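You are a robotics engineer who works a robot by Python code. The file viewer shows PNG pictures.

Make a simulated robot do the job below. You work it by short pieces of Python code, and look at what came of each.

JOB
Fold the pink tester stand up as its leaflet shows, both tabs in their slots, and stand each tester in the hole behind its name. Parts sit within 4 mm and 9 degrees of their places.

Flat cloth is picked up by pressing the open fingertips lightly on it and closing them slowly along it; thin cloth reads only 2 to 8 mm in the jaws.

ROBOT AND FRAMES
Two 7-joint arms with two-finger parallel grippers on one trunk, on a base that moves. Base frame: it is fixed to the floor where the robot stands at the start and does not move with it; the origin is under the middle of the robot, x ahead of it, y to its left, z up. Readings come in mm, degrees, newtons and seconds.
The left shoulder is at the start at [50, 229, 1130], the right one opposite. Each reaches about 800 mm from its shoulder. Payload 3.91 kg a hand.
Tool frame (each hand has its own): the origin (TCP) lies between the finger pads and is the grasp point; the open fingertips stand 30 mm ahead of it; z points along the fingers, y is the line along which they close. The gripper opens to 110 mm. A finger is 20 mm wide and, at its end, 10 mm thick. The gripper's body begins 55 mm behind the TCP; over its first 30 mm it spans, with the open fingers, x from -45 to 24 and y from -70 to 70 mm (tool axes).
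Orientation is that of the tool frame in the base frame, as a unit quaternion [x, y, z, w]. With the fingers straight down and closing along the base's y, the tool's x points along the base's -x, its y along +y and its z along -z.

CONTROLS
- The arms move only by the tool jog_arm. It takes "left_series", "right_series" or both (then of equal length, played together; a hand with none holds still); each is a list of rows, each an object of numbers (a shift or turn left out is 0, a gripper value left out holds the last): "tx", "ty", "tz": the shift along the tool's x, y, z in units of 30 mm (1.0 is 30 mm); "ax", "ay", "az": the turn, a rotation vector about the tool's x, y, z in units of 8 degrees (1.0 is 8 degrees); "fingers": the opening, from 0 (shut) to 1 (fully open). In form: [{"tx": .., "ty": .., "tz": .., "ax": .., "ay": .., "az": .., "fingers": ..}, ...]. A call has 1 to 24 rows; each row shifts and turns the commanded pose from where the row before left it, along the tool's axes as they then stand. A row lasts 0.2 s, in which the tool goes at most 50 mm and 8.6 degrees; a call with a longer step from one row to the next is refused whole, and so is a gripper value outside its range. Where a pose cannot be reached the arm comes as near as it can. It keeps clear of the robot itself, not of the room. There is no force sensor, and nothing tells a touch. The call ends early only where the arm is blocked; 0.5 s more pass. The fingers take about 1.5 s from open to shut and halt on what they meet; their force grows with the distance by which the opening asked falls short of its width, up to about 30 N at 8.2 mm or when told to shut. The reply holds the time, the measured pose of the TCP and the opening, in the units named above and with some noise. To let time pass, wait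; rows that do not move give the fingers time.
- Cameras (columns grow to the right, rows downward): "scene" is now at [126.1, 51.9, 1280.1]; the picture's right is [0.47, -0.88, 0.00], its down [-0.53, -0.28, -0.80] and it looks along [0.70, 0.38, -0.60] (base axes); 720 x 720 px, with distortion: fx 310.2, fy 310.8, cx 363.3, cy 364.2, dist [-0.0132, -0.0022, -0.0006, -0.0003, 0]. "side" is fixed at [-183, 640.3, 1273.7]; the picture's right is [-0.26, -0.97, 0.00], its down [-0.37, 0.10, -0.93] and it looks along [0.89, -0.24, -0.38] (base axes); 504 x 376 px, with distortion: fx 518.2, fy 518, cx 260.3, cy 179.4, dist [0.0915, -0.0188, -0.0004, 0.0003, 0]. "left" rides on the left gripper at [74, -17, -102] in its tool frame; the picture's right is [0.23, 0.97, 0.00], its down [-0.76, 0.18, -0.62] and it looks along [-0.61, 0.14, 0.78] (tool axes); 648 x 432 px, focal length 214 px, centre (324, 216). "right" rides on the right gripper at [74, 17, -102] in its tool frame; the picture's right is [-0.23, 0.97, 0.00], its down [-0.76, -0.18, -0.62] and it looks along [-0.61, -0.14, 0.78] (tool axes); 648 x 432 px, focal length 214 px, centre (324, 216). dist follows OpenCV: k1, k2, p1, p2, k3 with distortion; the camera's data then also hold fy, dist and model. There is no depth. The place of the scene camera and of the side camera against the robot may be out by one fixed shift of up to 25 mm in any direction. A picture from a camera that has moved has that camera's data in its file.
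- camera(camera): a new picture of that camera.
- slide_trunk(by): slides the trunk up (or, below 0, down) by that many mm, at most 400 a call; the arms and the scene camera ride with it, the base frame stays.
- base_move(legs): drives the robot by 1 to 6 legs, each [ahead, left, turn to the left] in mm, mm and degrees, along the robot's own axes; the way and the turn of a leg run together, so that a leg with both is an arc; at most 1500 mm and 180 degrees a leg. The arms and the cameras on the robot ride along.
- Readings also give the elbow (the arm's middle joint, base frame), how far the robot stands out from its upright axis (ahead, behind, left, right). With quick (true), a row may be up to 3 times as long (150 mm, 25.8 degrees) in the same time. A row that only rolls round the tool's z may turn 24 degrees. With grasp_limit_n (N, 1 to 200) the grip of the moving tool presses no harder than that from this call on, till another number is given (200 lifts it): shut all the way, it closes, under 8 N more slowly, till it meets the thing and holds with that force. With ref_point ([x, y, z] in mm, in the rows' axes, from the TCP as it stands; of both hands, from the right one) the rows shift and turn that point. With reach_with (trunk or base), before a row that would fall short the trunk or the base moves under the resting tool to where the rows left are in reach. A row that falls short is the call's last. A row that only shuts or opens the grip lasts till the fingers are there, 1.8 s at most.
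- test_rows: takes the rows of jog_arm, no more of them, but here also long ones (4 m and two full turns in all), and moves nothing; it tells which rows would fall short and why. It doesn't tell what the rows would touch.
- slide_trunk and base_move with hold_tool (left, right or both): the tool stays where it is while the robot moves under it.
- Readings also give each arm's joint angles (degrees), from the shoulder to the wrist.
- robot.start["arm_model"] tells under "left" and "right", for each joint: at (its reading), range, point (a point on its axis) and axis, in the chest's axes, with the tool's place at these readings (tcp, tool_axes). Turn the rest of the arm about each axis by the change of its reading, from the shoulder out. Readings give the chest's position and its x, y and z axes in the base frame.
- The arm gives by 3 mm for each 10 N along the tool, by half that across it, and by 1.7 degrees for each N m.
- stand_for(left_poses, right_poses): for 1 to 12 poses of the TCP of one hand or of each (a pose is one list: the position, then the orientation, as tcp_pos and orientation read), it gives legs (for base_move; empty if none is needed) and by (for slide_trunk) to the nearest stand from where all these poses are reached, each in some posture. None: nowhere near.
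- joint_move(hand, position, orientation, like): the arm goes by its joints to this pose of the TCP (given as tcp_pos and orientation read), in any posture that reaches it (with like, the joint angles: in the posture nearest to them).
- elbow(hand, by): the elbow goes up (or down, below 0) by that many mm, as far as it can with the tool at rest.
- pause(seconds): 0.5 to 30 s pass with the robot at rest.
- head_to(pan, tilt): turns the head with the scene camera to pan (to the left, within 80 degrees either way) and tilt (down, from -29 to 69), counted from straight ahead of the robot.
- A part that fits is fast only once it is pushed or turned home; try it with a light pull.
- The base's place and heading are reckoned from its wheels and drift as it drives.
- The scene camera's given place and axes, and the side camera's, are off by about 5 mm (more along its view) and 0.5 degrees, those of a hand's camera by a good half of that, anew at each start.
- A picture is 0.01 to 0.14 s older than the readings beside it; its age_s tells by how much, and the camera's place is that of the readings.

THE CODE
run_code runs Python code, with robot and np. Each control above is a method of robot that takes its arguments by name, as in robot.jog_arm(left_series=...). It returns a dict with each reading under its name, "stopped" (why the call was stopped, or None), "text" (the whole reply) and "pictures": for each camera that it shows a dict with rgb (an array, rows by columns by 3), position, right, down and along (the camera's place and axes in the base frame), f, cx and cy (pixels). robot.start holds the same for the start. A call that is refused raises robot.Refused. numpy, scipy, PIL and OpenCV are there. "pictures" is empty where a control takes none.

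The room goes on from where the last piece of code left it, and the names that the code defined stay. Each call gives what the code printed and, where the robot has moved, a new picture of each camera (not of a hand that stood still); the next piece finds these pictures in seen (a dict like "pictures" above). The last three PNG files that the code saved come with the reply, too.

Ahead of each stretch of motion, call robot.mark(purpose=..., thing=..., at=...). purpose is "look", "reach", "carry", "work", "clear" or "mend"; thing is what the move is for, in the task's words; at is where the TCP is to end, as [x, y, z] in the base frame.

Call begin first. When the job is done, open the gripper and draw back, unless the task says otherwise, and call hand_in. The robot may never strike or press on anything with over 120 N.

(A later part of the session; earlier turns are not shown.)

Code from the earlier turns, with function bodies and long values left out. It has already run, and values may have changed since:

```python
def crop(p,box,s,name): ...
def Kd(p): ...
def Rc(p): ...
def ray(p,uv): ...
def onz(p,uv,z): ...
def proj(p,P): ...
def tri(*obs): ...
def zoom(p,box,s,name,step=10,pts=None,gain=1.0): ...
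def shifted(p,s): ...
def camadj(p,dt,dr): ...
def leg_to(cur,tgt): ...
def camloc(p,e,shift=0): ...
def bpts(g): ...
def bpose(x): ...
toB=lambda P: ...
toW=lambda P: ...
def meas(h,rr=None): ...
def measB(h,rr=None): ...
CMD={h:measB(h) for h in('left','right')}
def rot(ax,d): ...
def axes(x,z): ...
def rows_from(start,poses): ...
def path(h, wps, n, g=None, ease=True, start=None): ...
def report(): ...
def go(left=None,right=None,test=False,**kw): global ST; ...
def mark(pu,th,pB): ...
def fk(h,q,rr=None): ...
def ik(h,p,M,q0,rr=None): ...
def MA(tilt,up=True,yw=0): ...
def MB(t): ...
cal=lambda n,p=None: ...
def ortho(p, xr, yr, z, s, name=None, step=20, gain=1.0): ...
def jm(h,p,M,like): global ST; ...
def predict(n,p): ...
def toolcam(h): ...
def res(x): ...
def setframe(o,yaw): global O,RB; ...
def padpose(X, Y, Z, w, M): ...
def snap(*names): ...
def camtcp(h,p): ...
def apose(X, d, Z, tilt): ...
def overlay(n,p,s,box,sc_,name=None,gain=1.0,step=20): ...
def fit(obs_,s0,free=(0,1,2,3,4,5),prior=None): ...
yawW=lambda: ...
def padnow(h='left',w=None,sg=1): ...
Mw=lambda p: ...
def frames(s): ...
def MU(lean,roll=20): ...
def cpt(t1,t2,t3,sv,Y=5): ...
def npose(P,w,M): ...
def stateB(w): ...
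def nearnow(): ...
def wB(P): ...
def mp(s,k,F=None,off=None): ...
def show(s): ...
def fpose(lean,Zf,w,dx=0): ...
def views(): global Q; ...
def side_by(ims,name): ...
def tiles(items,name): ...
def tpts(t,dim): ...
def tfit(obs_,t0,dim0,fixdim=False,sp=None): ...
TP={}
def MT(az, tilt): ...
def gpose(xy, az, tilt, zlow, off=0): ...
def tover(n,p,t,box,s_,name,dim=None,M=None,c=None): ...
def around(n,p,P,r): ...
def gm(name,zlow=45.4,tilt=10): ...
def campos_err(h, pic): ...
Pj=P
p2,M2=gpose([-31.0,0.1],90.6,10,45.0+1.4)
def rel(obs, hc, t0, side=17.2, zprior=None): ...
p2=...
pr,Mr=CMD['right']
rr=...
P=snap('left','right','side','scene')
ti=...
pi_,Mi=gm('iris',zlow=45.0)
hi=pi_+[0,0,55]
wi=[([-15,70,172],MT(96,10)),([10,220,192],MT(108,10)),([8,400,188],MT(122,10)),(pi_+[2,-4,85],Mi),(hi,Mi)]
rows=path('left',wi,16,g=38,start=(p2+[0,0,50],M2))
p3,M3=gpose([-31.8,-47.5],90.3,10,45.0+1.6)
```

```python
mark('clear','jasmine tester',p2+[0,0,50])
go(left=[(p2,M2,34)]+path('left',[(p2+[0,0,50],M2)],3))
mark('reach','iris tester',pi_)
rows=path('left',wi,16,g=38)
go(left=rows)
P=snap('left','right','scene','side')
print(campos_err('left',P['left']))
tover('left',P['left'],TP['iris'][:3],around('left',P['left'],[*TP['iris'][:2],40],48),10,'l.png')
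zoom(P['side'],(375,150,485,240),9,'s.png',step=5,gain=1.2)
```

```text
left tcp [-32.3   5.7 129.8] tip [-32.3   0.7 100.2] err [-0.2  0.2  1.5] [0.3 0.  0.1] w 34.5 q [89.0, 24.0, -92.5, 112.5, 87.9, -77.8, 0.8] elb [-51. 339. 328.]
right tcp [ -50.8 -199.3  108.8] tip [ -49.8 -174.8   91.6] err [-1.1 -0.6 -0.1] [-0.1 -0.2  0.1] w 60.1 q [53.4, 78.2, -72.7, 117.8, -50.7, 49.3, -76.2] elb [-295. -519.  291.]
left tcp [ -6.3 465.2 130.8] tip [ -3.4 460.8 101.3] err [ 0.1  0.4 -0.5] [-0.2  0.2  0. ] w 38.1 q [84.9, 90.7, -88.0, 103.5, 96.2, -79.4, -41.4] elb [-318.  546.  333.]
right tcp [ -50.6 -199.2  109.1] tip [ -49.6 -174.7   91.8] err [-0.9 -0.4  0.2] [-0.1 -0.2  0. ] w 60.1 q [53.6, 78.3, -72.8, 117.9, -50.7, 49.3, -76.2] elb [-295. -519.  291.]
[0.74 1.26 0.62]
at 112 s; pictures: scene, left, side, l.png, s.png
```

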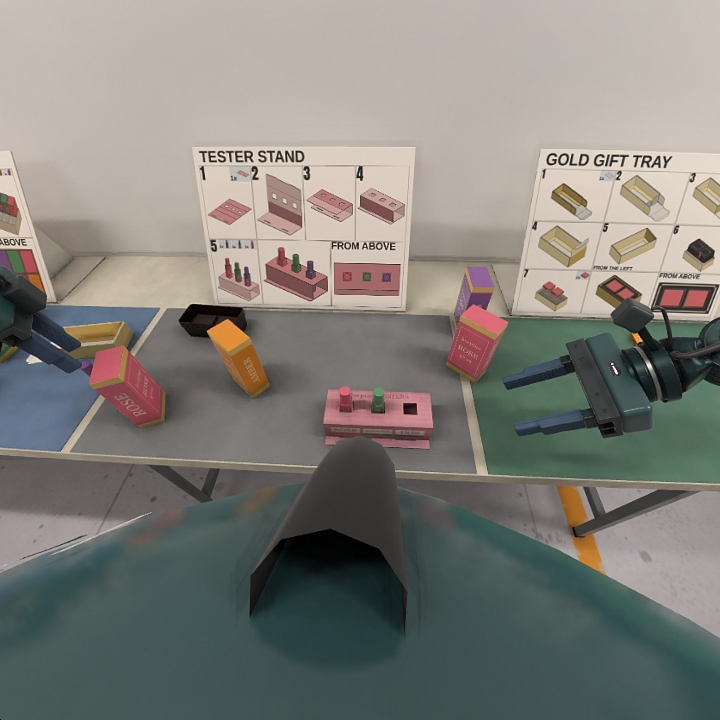

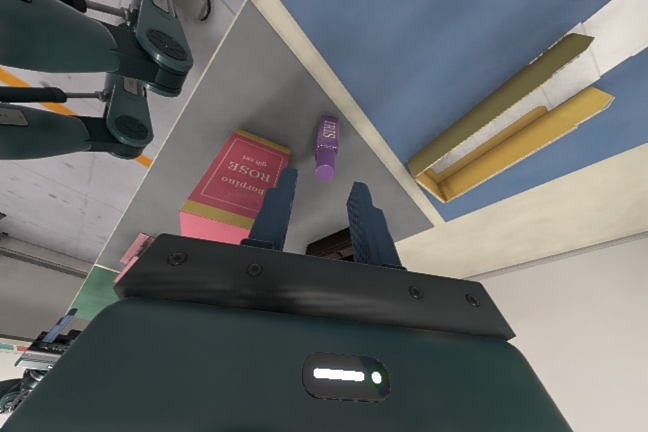

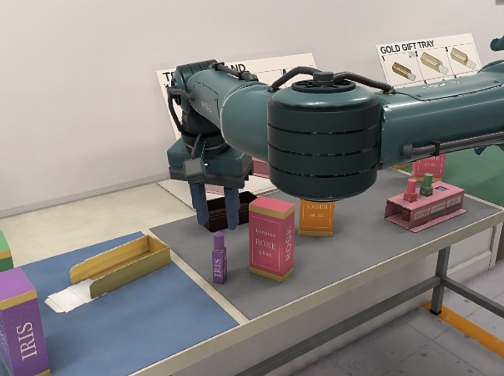

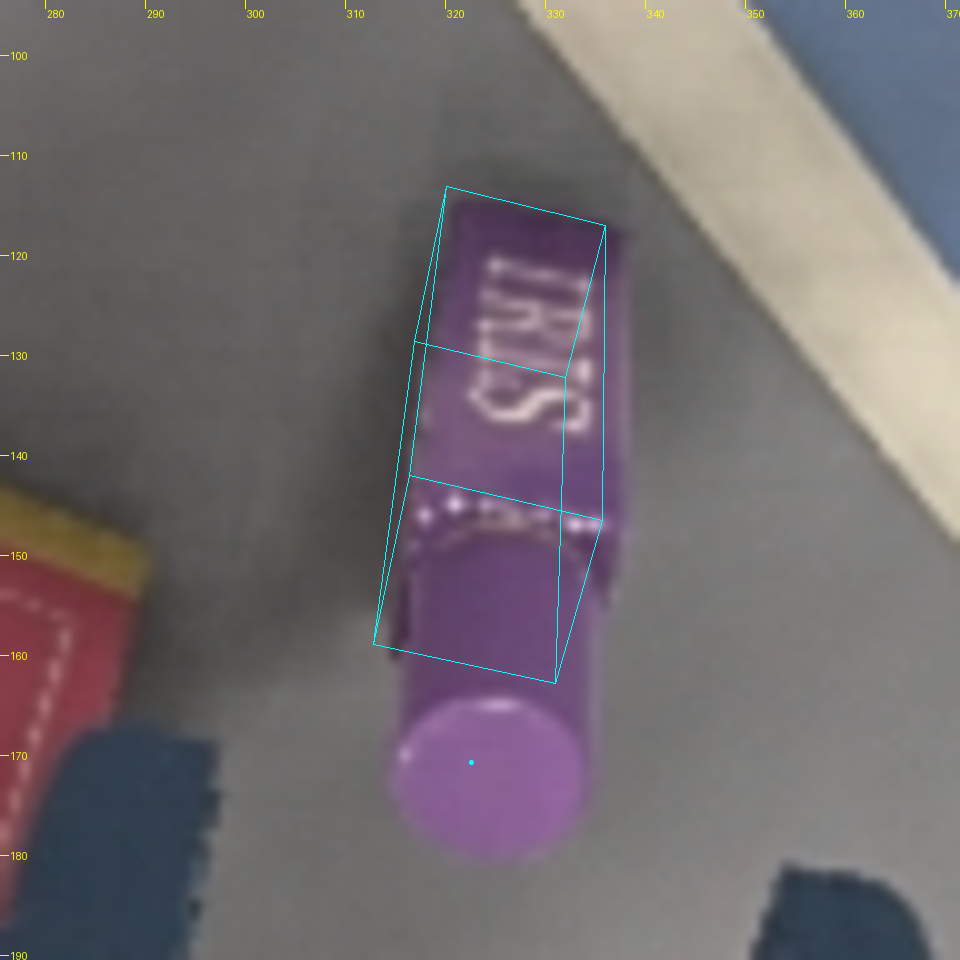

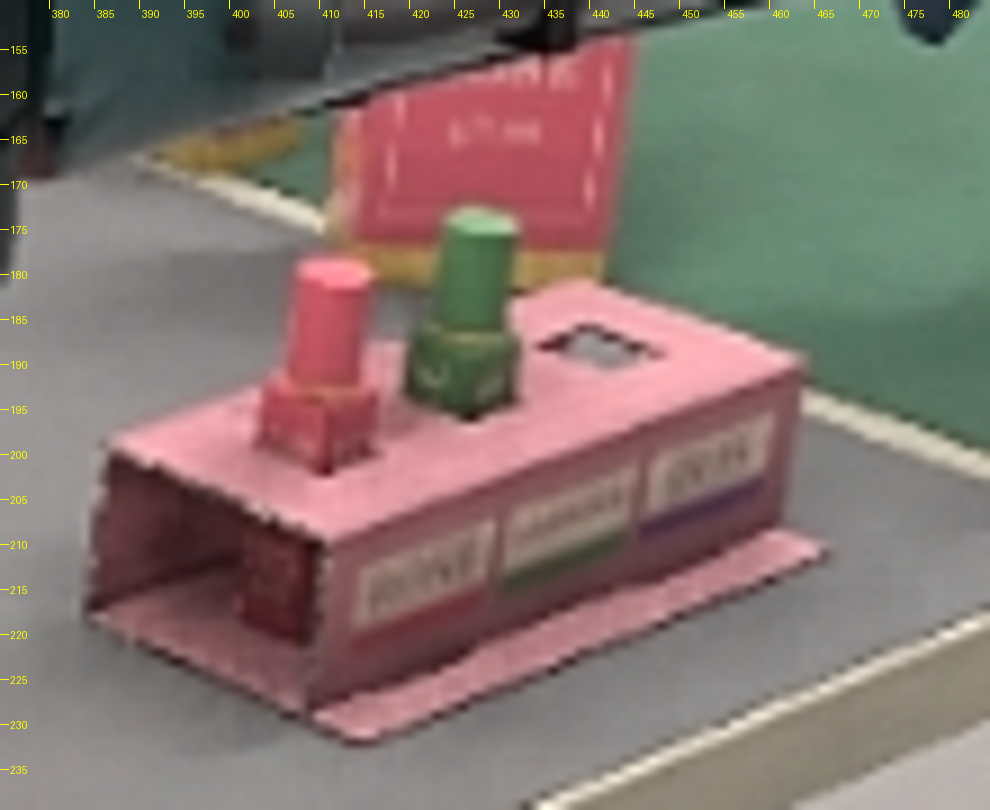

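```python
ti=tfit([('left',P['left'],{'b':[(321.2,114.2),(338.3,117.8)],'s':[(317.8,143.7),(337.8,147.5)],'c':[(324.3,172.3)]})],TP['iris'][:3],np.array([17,56.8,82.4]),fixdim=True,sp=[0.2])
q=cal('left',P['left'])
print('box foot',toB(onz(q,(290.5,150),800)),toB(onz(q,(236,129),800)))
print('box top',toB(onz(q,(180,210),922)), toB(onz(q,(255,227),922)))
pts=proj(q,[toW(np.r_[toB(onz(q,uv,800))[:2],z]) for uv in((290.5,150),(236,129)) for z in (110,122,134)])
zoom(P['left'],(160,110,360,260),6,'l.png',pts=pts)
```

```text
tester [ -1.3 460.8  36.6  17.   56.8  82.4] cost 1.0 [-0. -0. -0.]
box foot [ -7.29 408.77   0.  ] [-62.66 383.19   0.  ]
box top [-63.5  384.78 122.  ] [-19.13 409.67 122.  ]
at 112 s; pictures: l.png
```

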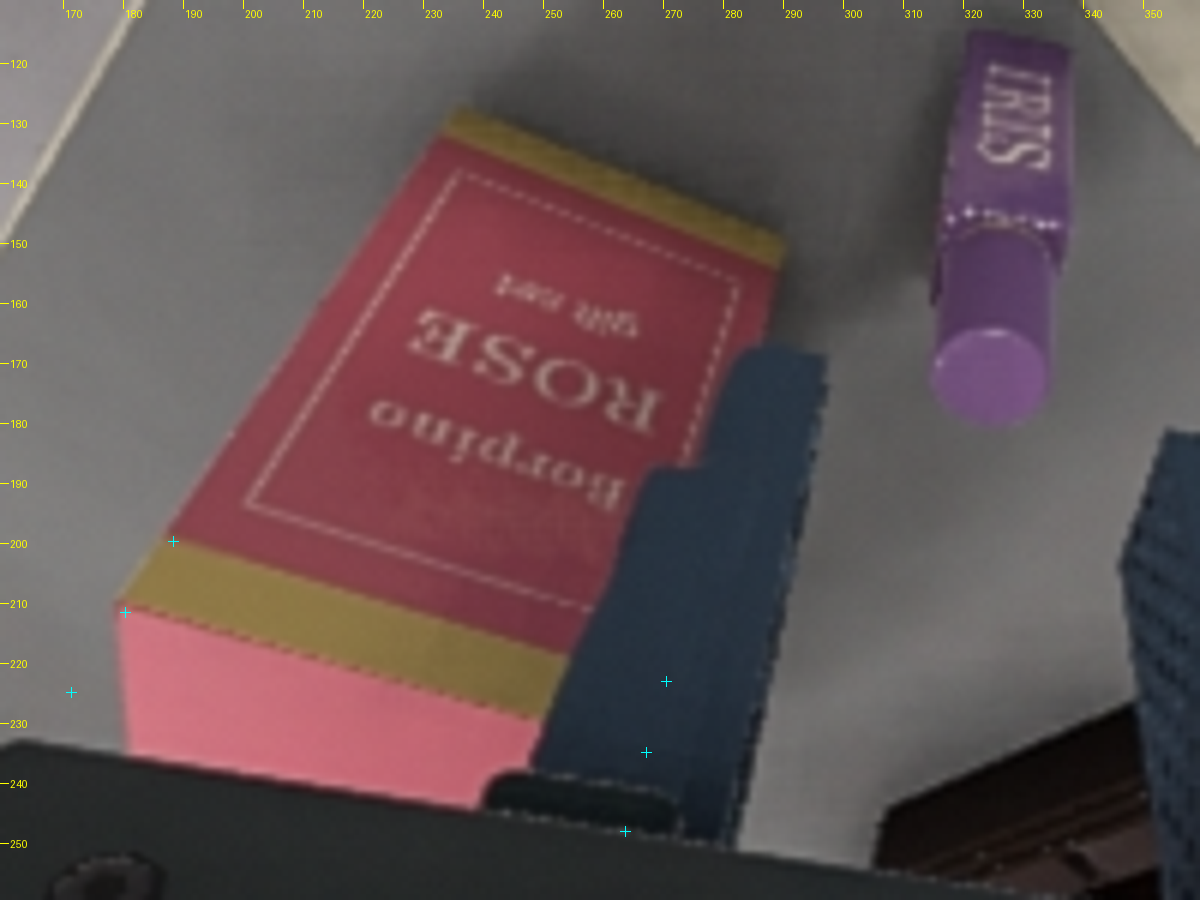

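```python
TP['iris'][:3]=[-1.8,459.9,36.3]
pi_,Mi=gm('iris',zlow=45.0)
mark('reach','iris tester',pi_)
go(left=path('left',[(pi_+[0,0,25],Mi),(pi_,Mi)],4))
P=snap('left','side')
zoom(P['left'],(260,120,390,250),8,'l.png',gain=1.3)
```

```text
left tcp [ -5.9 464.2  74.9] tip [ -2.9 459.9  45.4] err [-1.   0.1 -1.4] [-0.2  0.1 -0.2] w 38.1 q [78.9, 89.0, -91.8, 101.9, 94.0, -69.8, -41.2] elb [-311.  545.  331.]
right tcp [ -50.7 -199.2  109.1] tip [ -49.7 -174.6   91.8] err [-1.  -0.4  0.2] [-0.1 -0.2  0. ] w 60.1 q [53.6, 78.3, -72.8, 117.9, -50.7, 49.3, -76.2] elb [-295. -519.  291.]
at 113 s; pictures: scene, left, side, l.png
```

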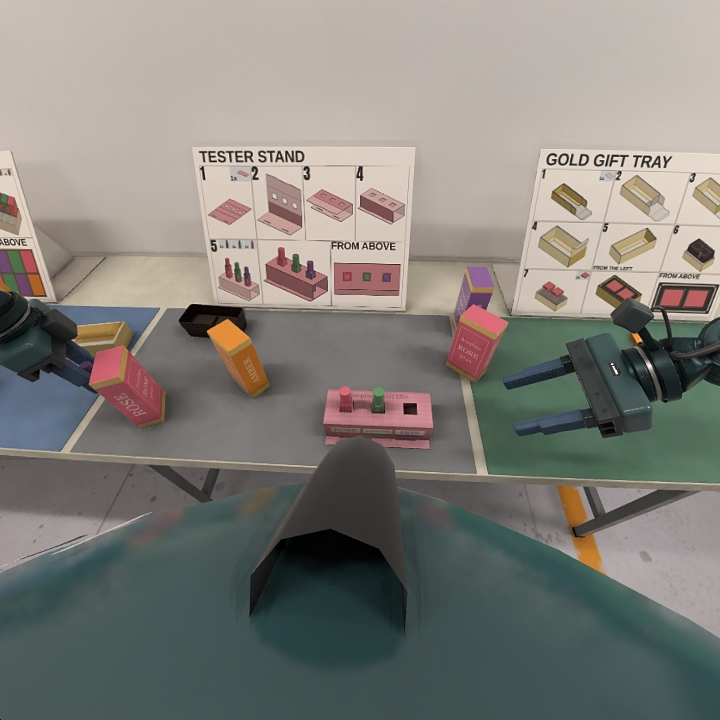

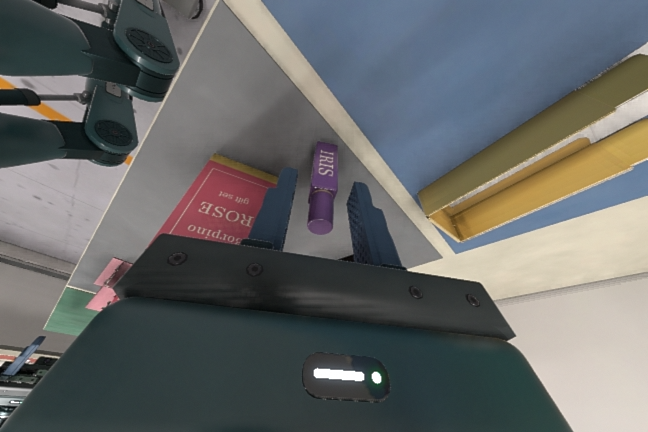

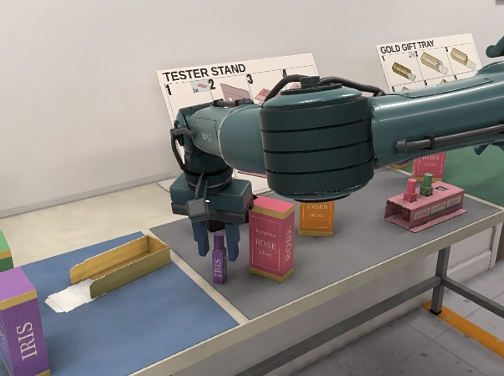

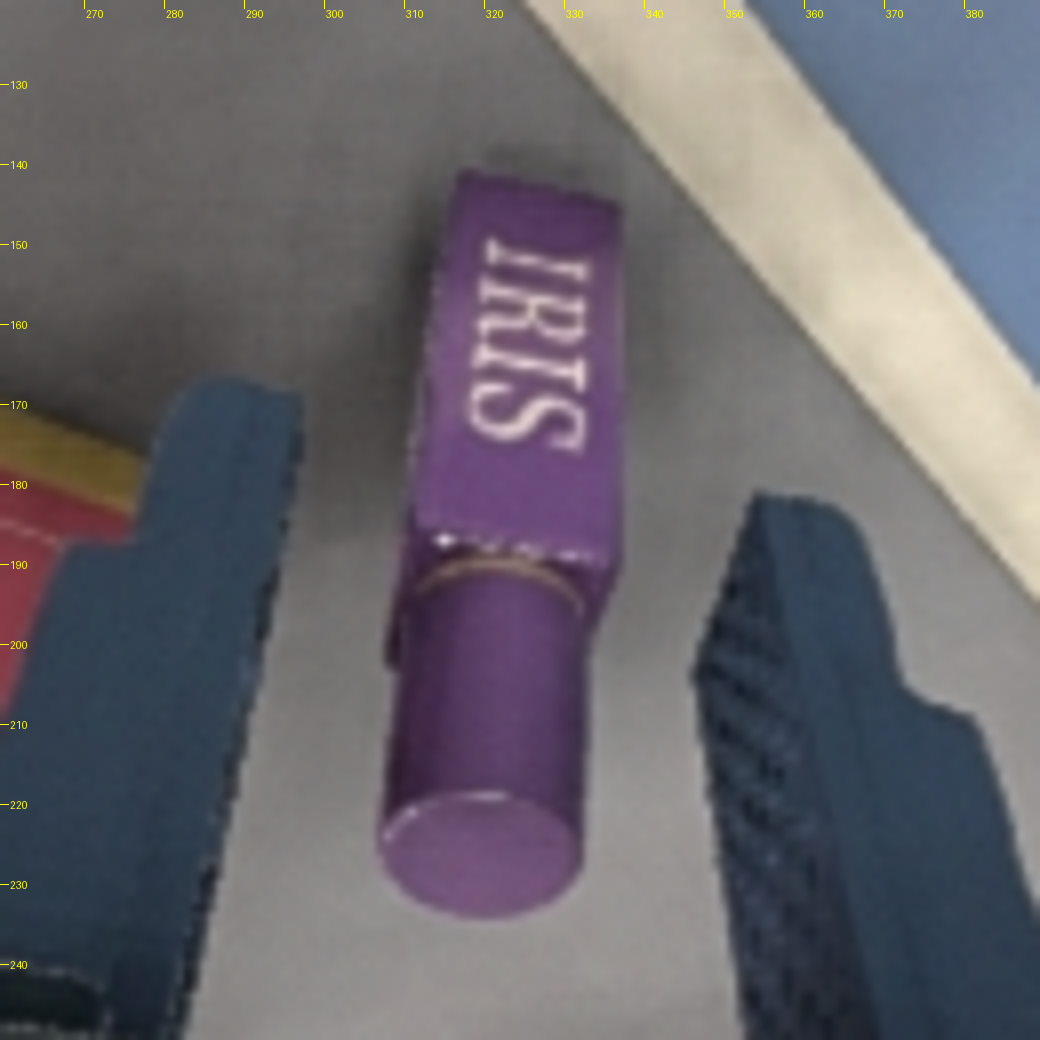

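```python
p,M=CMD['left']
go(left=[(p,M,0)],grasp_limit_n=15)
P=snap('left');Pg_i=P['left']
zoom(P['left'],(260,120,390,250),8,'l.png',gain=1.3)
p3,M3=gpose([-31.7,-47.4],90.0,10,45.0+1.8);print(p3)
h3=p3+[0,0,56]
wk=[(pi_+[0,0,55],Mi),(pi_+[5,-8,122],MT(125,10)),([12,395,222],MT(120,10)),([10,210,222],MT(106,10)),([-22,5,195],MT(92,10)),(h3,M3)]
rows=path('left',wk,21)
print([r[0].round() for r in rows],max(np.linalg.norm(a[0]-b[0]) for a,b in zip(rows,rows[1:])))
go(left=rows+[(p3+[0,0,30],M3,None),(p3,M3,None)],test=True)
```

```text
left tcp [ -5.8 463.9  75. ] tip [ -2.7 459.7  45.5] err [-0.9 -0.2 -1.3] [-0.2  0.1  0.1] w 17.1 q [78.8, 89.1, -91.7, 102.0, 93.9, -69.7, -40.7] elb [-311.  545.  331.]
right tcp [ -50.7 -199.2  109. ] tip [ -49.7 -174.7   91.7] err [-1.1 -0.5  0.1] [-0.1 -0.2  0. ] w 60.1 q [53.6, 78.3, -72.8, 117.8, -50.7, 49.3, -76.2] elb [-295. -519.  291.]
[-31.7  -42.19  78.08]
[array([ -5., 464.,  96.]), array([ -5., 464., 119.]), array([ -5., 464., 146.]), array([ -2., 461., 178.]), array([  1., 454., 202.]), array([  9., 424., 217.]), array([ 12., 386., 222.]), array([ 12., 350., 222.]), array([ 12., 312., 222.]), array([ 11., 273., 222.]), array([ 10., 234., 222.]), array([  9., 196., 222.]), array([  6., 157., 220.]), array([  0., 117., 217.]), array([ -7.,  81., 212.]), array([-13.,  48., 206.]), array([-19.,  20., 200.]), array([-23.,  -2., 192.]), array([-27., -19., 174.]), array([-29., -32., 153.]), array([-32., -42., 134.])] 39.70702750077036
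every row is in reach
at 115 s; pictures: scene, left, side, l.png
```

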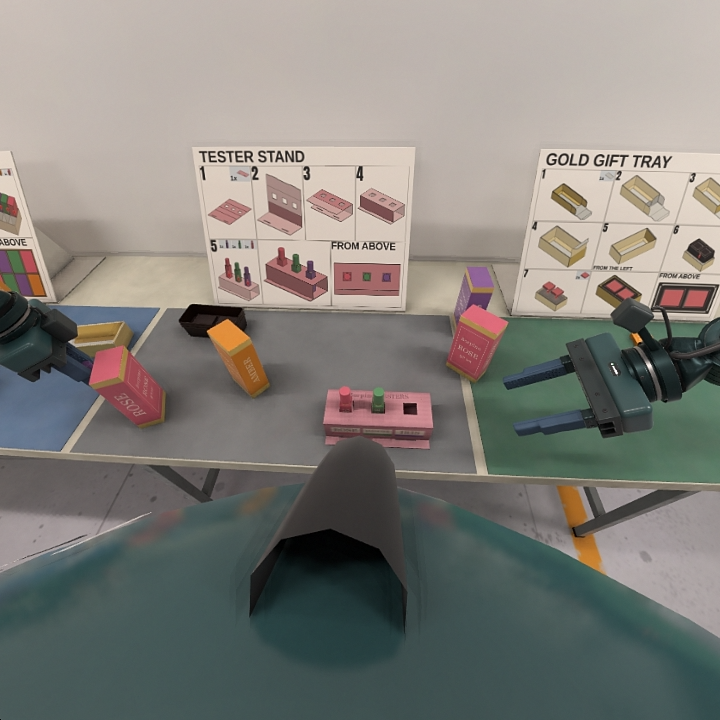

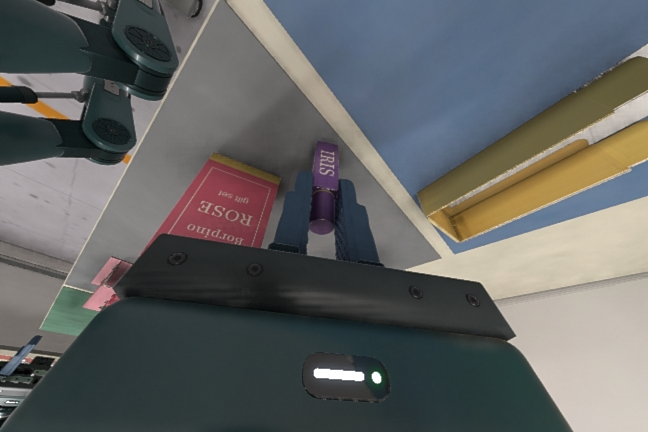

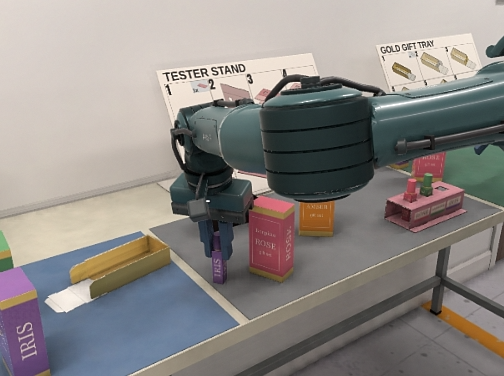

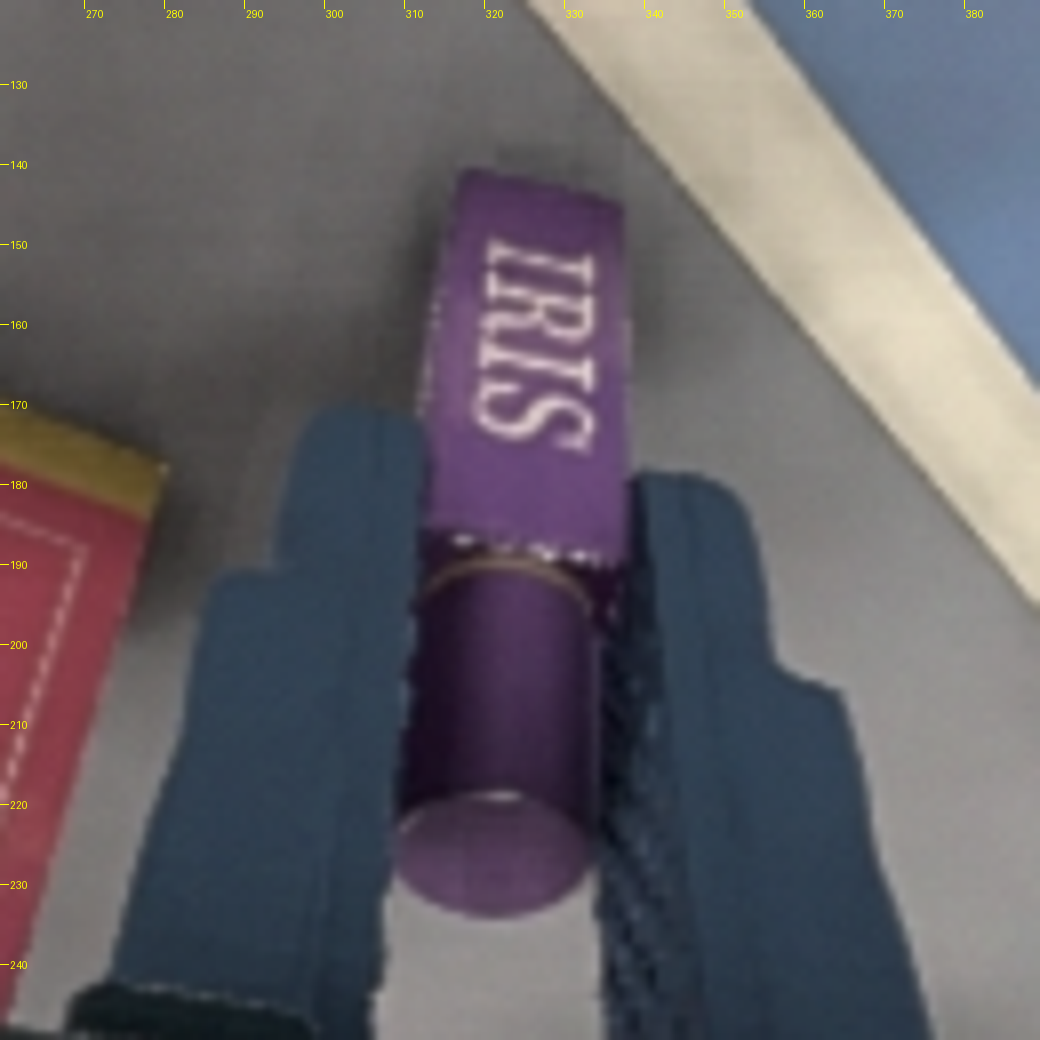

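```python
p3=np.array([-31.9,-42.3,78.2])
wk=[(pi_+[0,0,55],Mi),(pi_+[5,-8,122],MT(125,10)),([12,395,222],MT(120,10)),([10,210,222],MT(106,10)),([-22,0,195],MT(92,10)),(p3+[0,2,68],M3),(p3+[0,0,47],M3)]
rows=path('left',wk,23)
print([r[0].round() for r in rows[-7:]])
mark('carry','iris tester',p3)
go(left=rows)
P=snap('left','right','scene','side')
zoom(P['left'],(295,115,365,185),14,'l.png',step=5,gain=1.4)
zoom(P['right'],(300,65,350,115),18,'r.png',step=5,gain=1.3)
```

```text
[array([-11.,  54., 208.]), array([-17.,  26., 202.]), array([-21.,   3., 196.]), array([-26., -18., 183.]), array([-31., -34., 163.]), array([-32., -41., 143.]), array([-32., -42., 125.])]
left tcp [-31.8 -42.4 125.1] tip [-31.7 -47.4  95.5] err [ 0.1 -0.1 -0.1] [ 0.2 -0.2  0.2] w 17.1 q [89.6, 14.8, -92.8, 105.7, 88.2, -77.5, 2.6] elb [-41. 290. 327.]
right tcp [ -50.6 -199.3  109. ] tip [ -49.6 -174.8   91.7] err [-1.  -0.5  0.1] [-0.1 -0.2  0. ] w 60.1 q [54.9, 78.6, -73.5, 118.2, -50.4, 49.5, -75.7] elb [-295. -524.  289.]
at 120 s; pictures: scene, left, side, l.png, r.png
```

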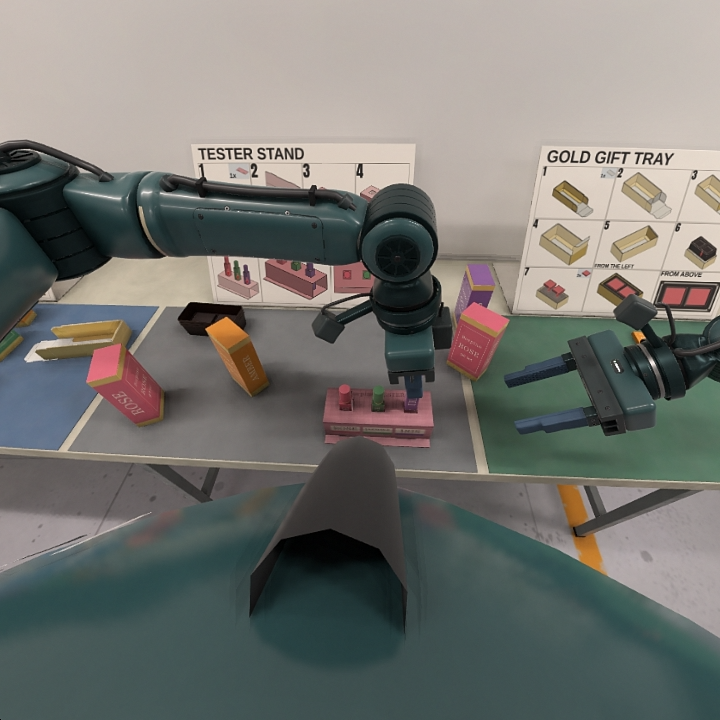

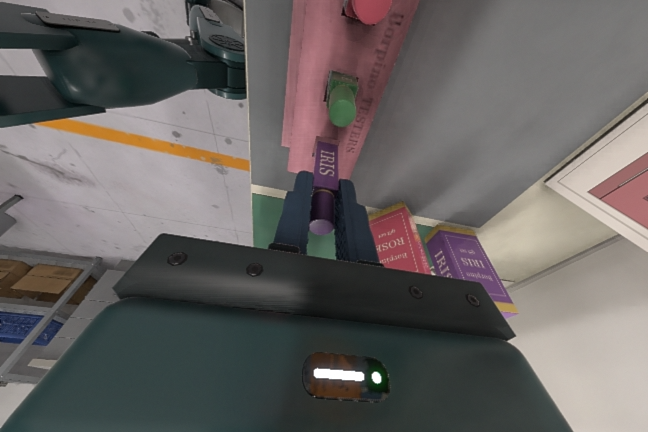

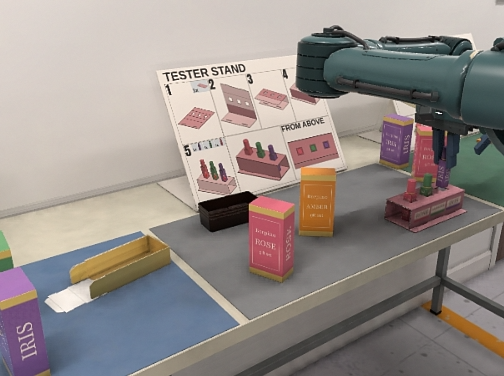

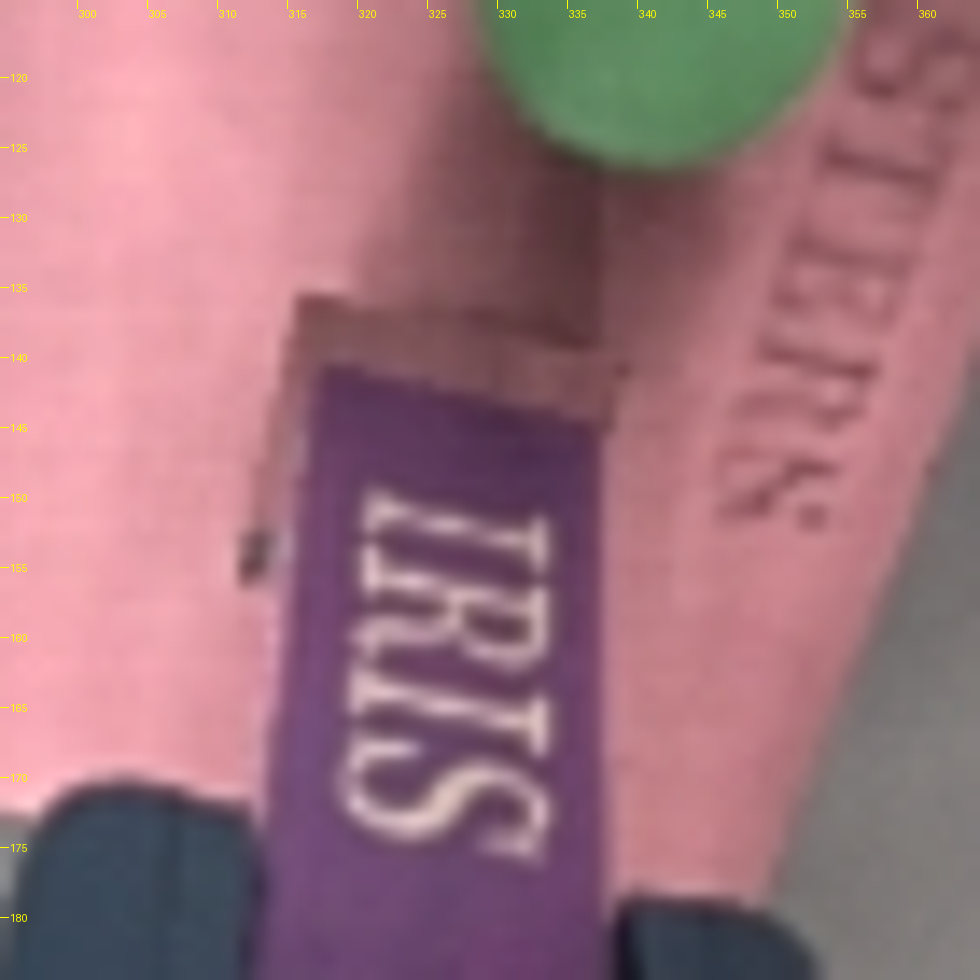

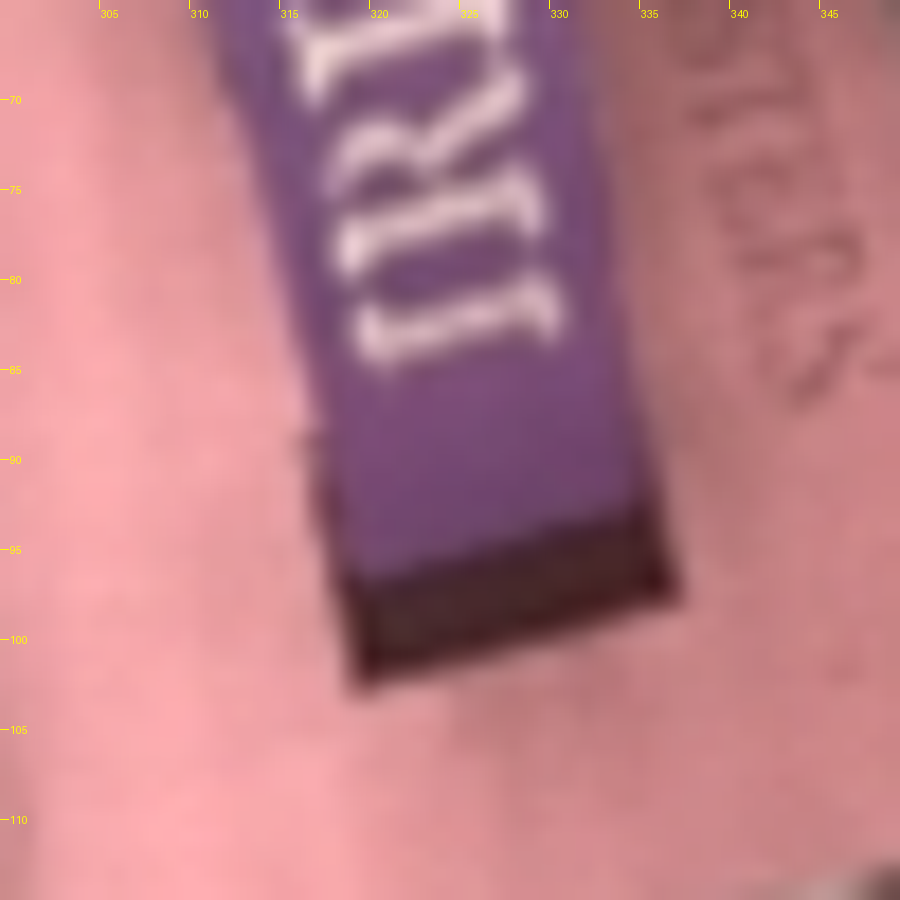

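```python
hc3=np.array([-31,-47.7])
oL=('left',P['left'],{'fl':(315.7,135.3),'nl':(339.6,140.6),'fr':(311.3,156.3)},{'fl':(317.2,140.3),'nl':(337.5,145)})
oR=('right',P['right'],{'fl':(316,88.5),'nr':(337.7,98.2),'fr':(319,103.3)},{'fr':(319.3,97),'nr':(335,92.7)})
x=rel([oL,oR],hc3,[-31,-47,48]);d=x[:2]-hc3
if np.abs(d).max()<1.3:
    p3=np.r_[p3[:2]-0.8*d,p3[2]+47-(x[2]-1.4)];print(p3)
    mark('carry','iris tester',p3)
    go(left=[(p3+[0,0,z],M3,None) for z in (43,37,28,17,8,3,0)])
    P=snap('left','right','side')
    zoom(P['left'],(260,70,400,240),6,'l.png',step=10,gain=1.3)
    zoom(P['side'],(375,150,485,240),9,'s.png',step=5,gain=1.2)
    zoom(P['right'],(250,10,390,170),6,'r.png',step=10,gain=1.2)
```

```text
offset [0.11 0.49] z 48.6 yaws [-0.2  0.2] sd [0.24 0.27 0.37 0.94] cam [ 0.5  0.4  0.4 -1.1 -0.3 -0.2] cost 2.1
[-31.98 -42.69  77.98]
left tcp [-30.8 -43.2  77.8] tip [-30.7 -48.3  48.2] err [ 1.2 -0.6 -0.2] [ 0.2 -0.2  0.2] w 17.1 q [84.8, 14.4, -96.5, 104.4, 82.6, -73.9, 2.5] elb [-40. 286. 301.]
right tcp [ -50.6 -199.2  109. ] tip [ -49.6 -174.7   91.7] err [-0.9 -0.4  0.1] [-0.1 -0.2  0. ] w 60.1 q [54.9, 78.6, -73.5, 118.2, -50.4, 49.5, -75.7] elb [-295. -524.  289.]
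at 122 s; pictures: scene, left, side, l.png, s.png, r.png
```

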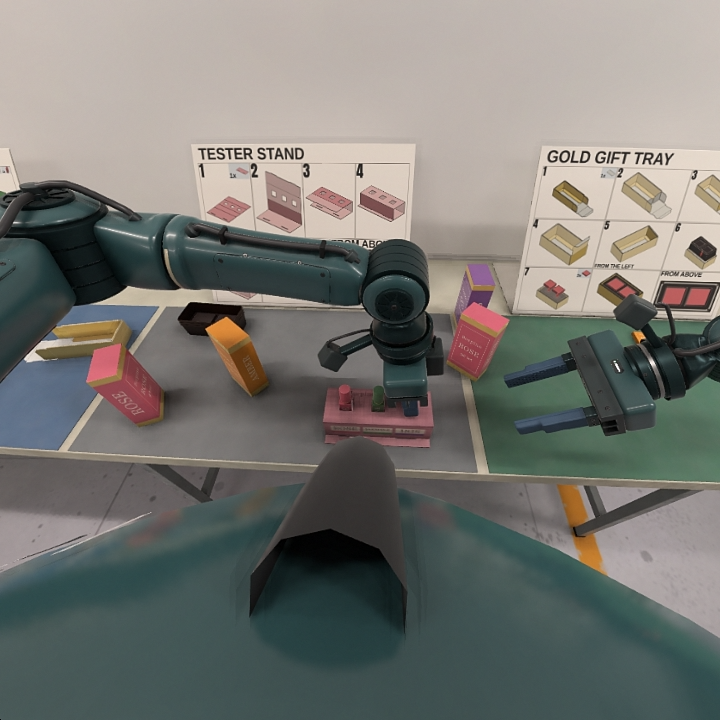

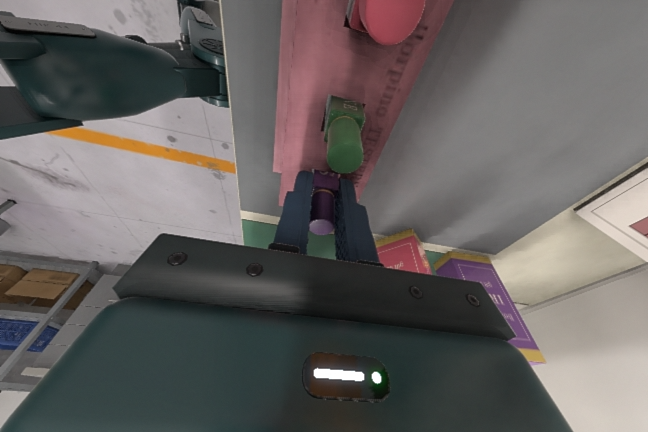

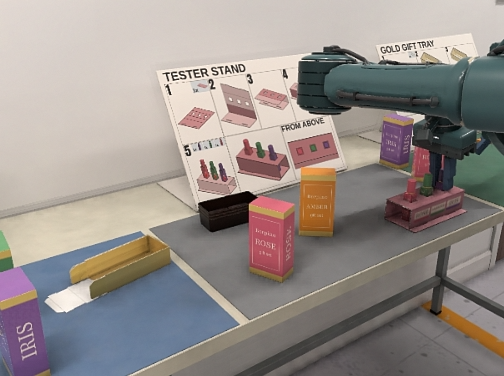

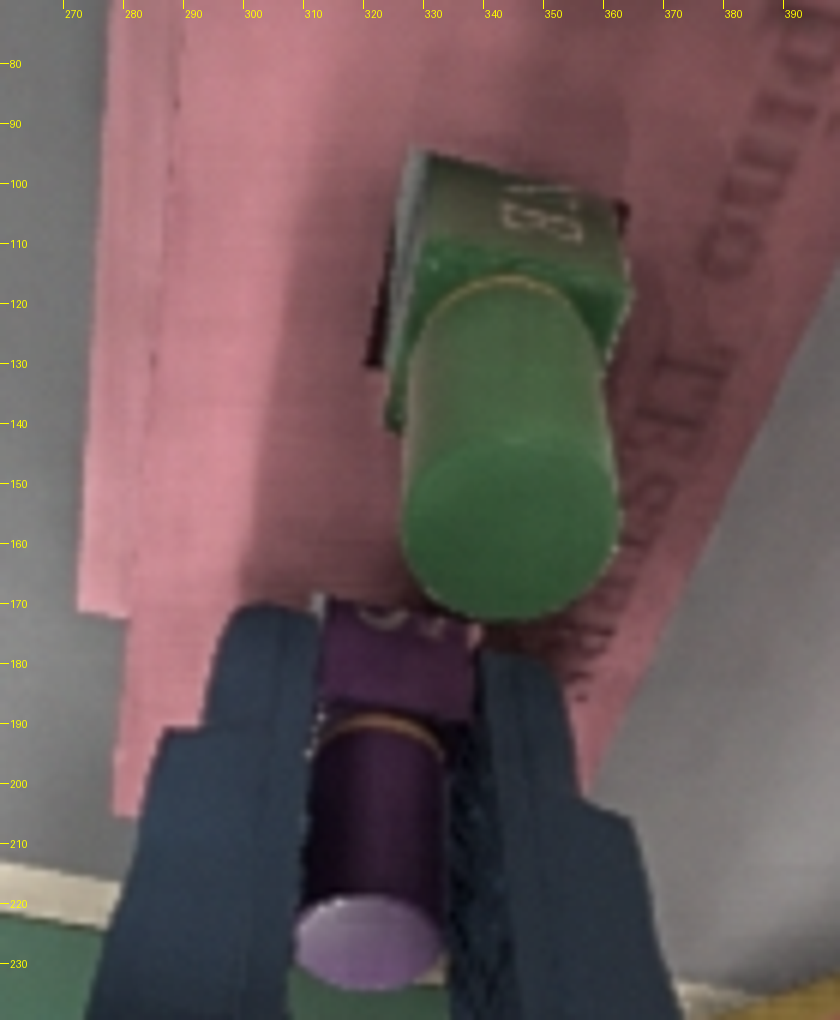

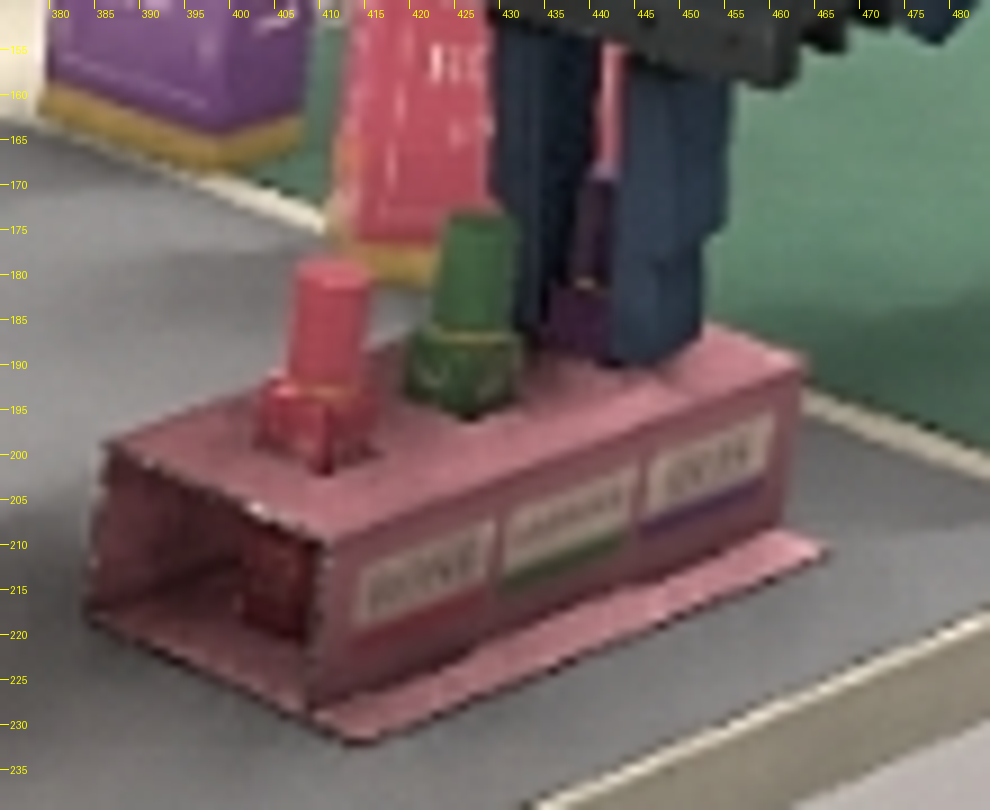

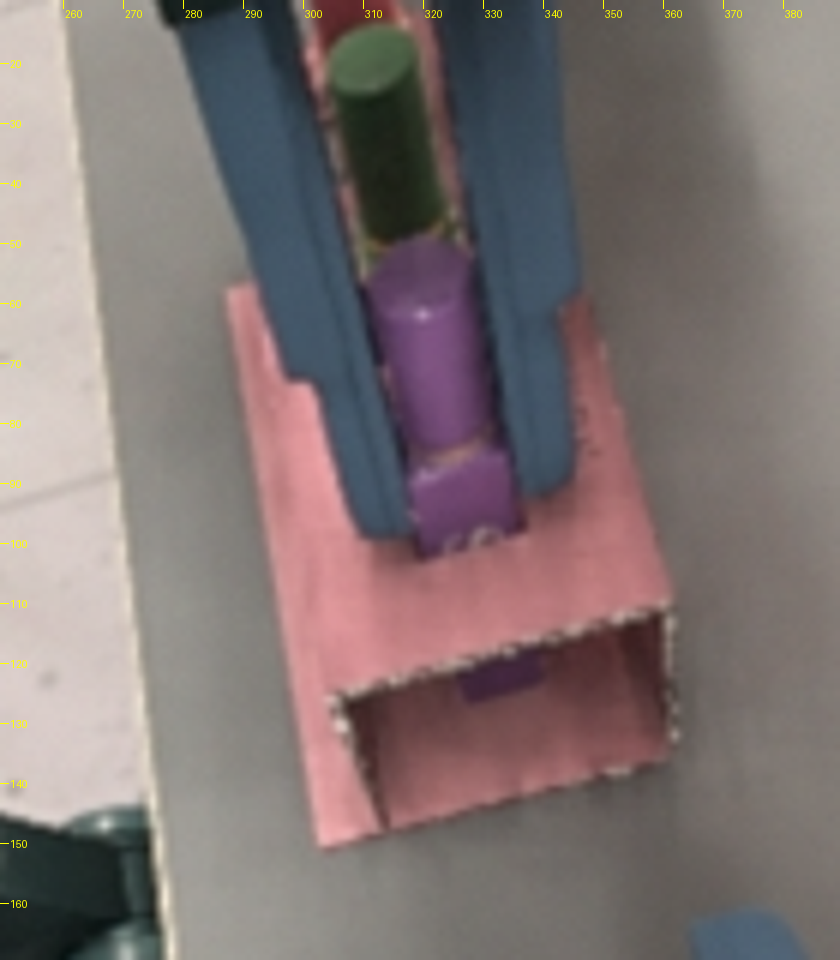

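```python
pe=np.array([-70,130,215.]);Me=MT(105,14)
r1=[(p3,M3,34)]+[(p3+[0,0,z],M3,None) for z in (14,36,60)]
r2=path('left',[([-42,-15,170],MT(93,11)),(pe,Me)],8,start=(p3+[0,0,60],M3))
r2=[(a,b,34+(70-34)*min(1,(i+1)/6)) for i,(a,b,_) in enumerate(r2)]
t=go(left=r1+r2,test=True)
if 'every row is in reach' in t['text']:
    mark('clear','iris tester',pe)
    go(left=r1+r2)
    P=snap('left','right','scene','side')
    zoom(P['side'],(375,150,485,240),9,'s.png',step=5,gain=1.2)
    zoom(P['scene'],(310,370,450,460),8,'c.png',step=10,gain=1.2)
    tover
    zoom(P['left'],around('left',P['left'],[-35,0,35],80),6,'l.png',step=10,gain=1.2)
```

```text
every row is in reach
left tcp [-70.4 129.5 214.5] tip [-68.7 122.6 185.4] err [-0.4 -0.5 -0.5] [ 0.1  0.3 -0.2] w 69.7 q [96.7, 52.7, -81.8, 133.0, 100.6, -83.2, 7.9] elb [-136.  469.  356.]
right tcp [ -51.1 -199.3  109.1] tip [ -50.  -174.8   91.8] err [-1.4 -0.6  0.2] [-0.1 -0.2  0. ] w 60.1 q [54.7, 78.5, -73.6, 118.1, -50.4, 49.4, -76.0] elb [-299. -523.  290.]
at 125 s; pictures: scene, left, side, s.png, c.png, l.png
```

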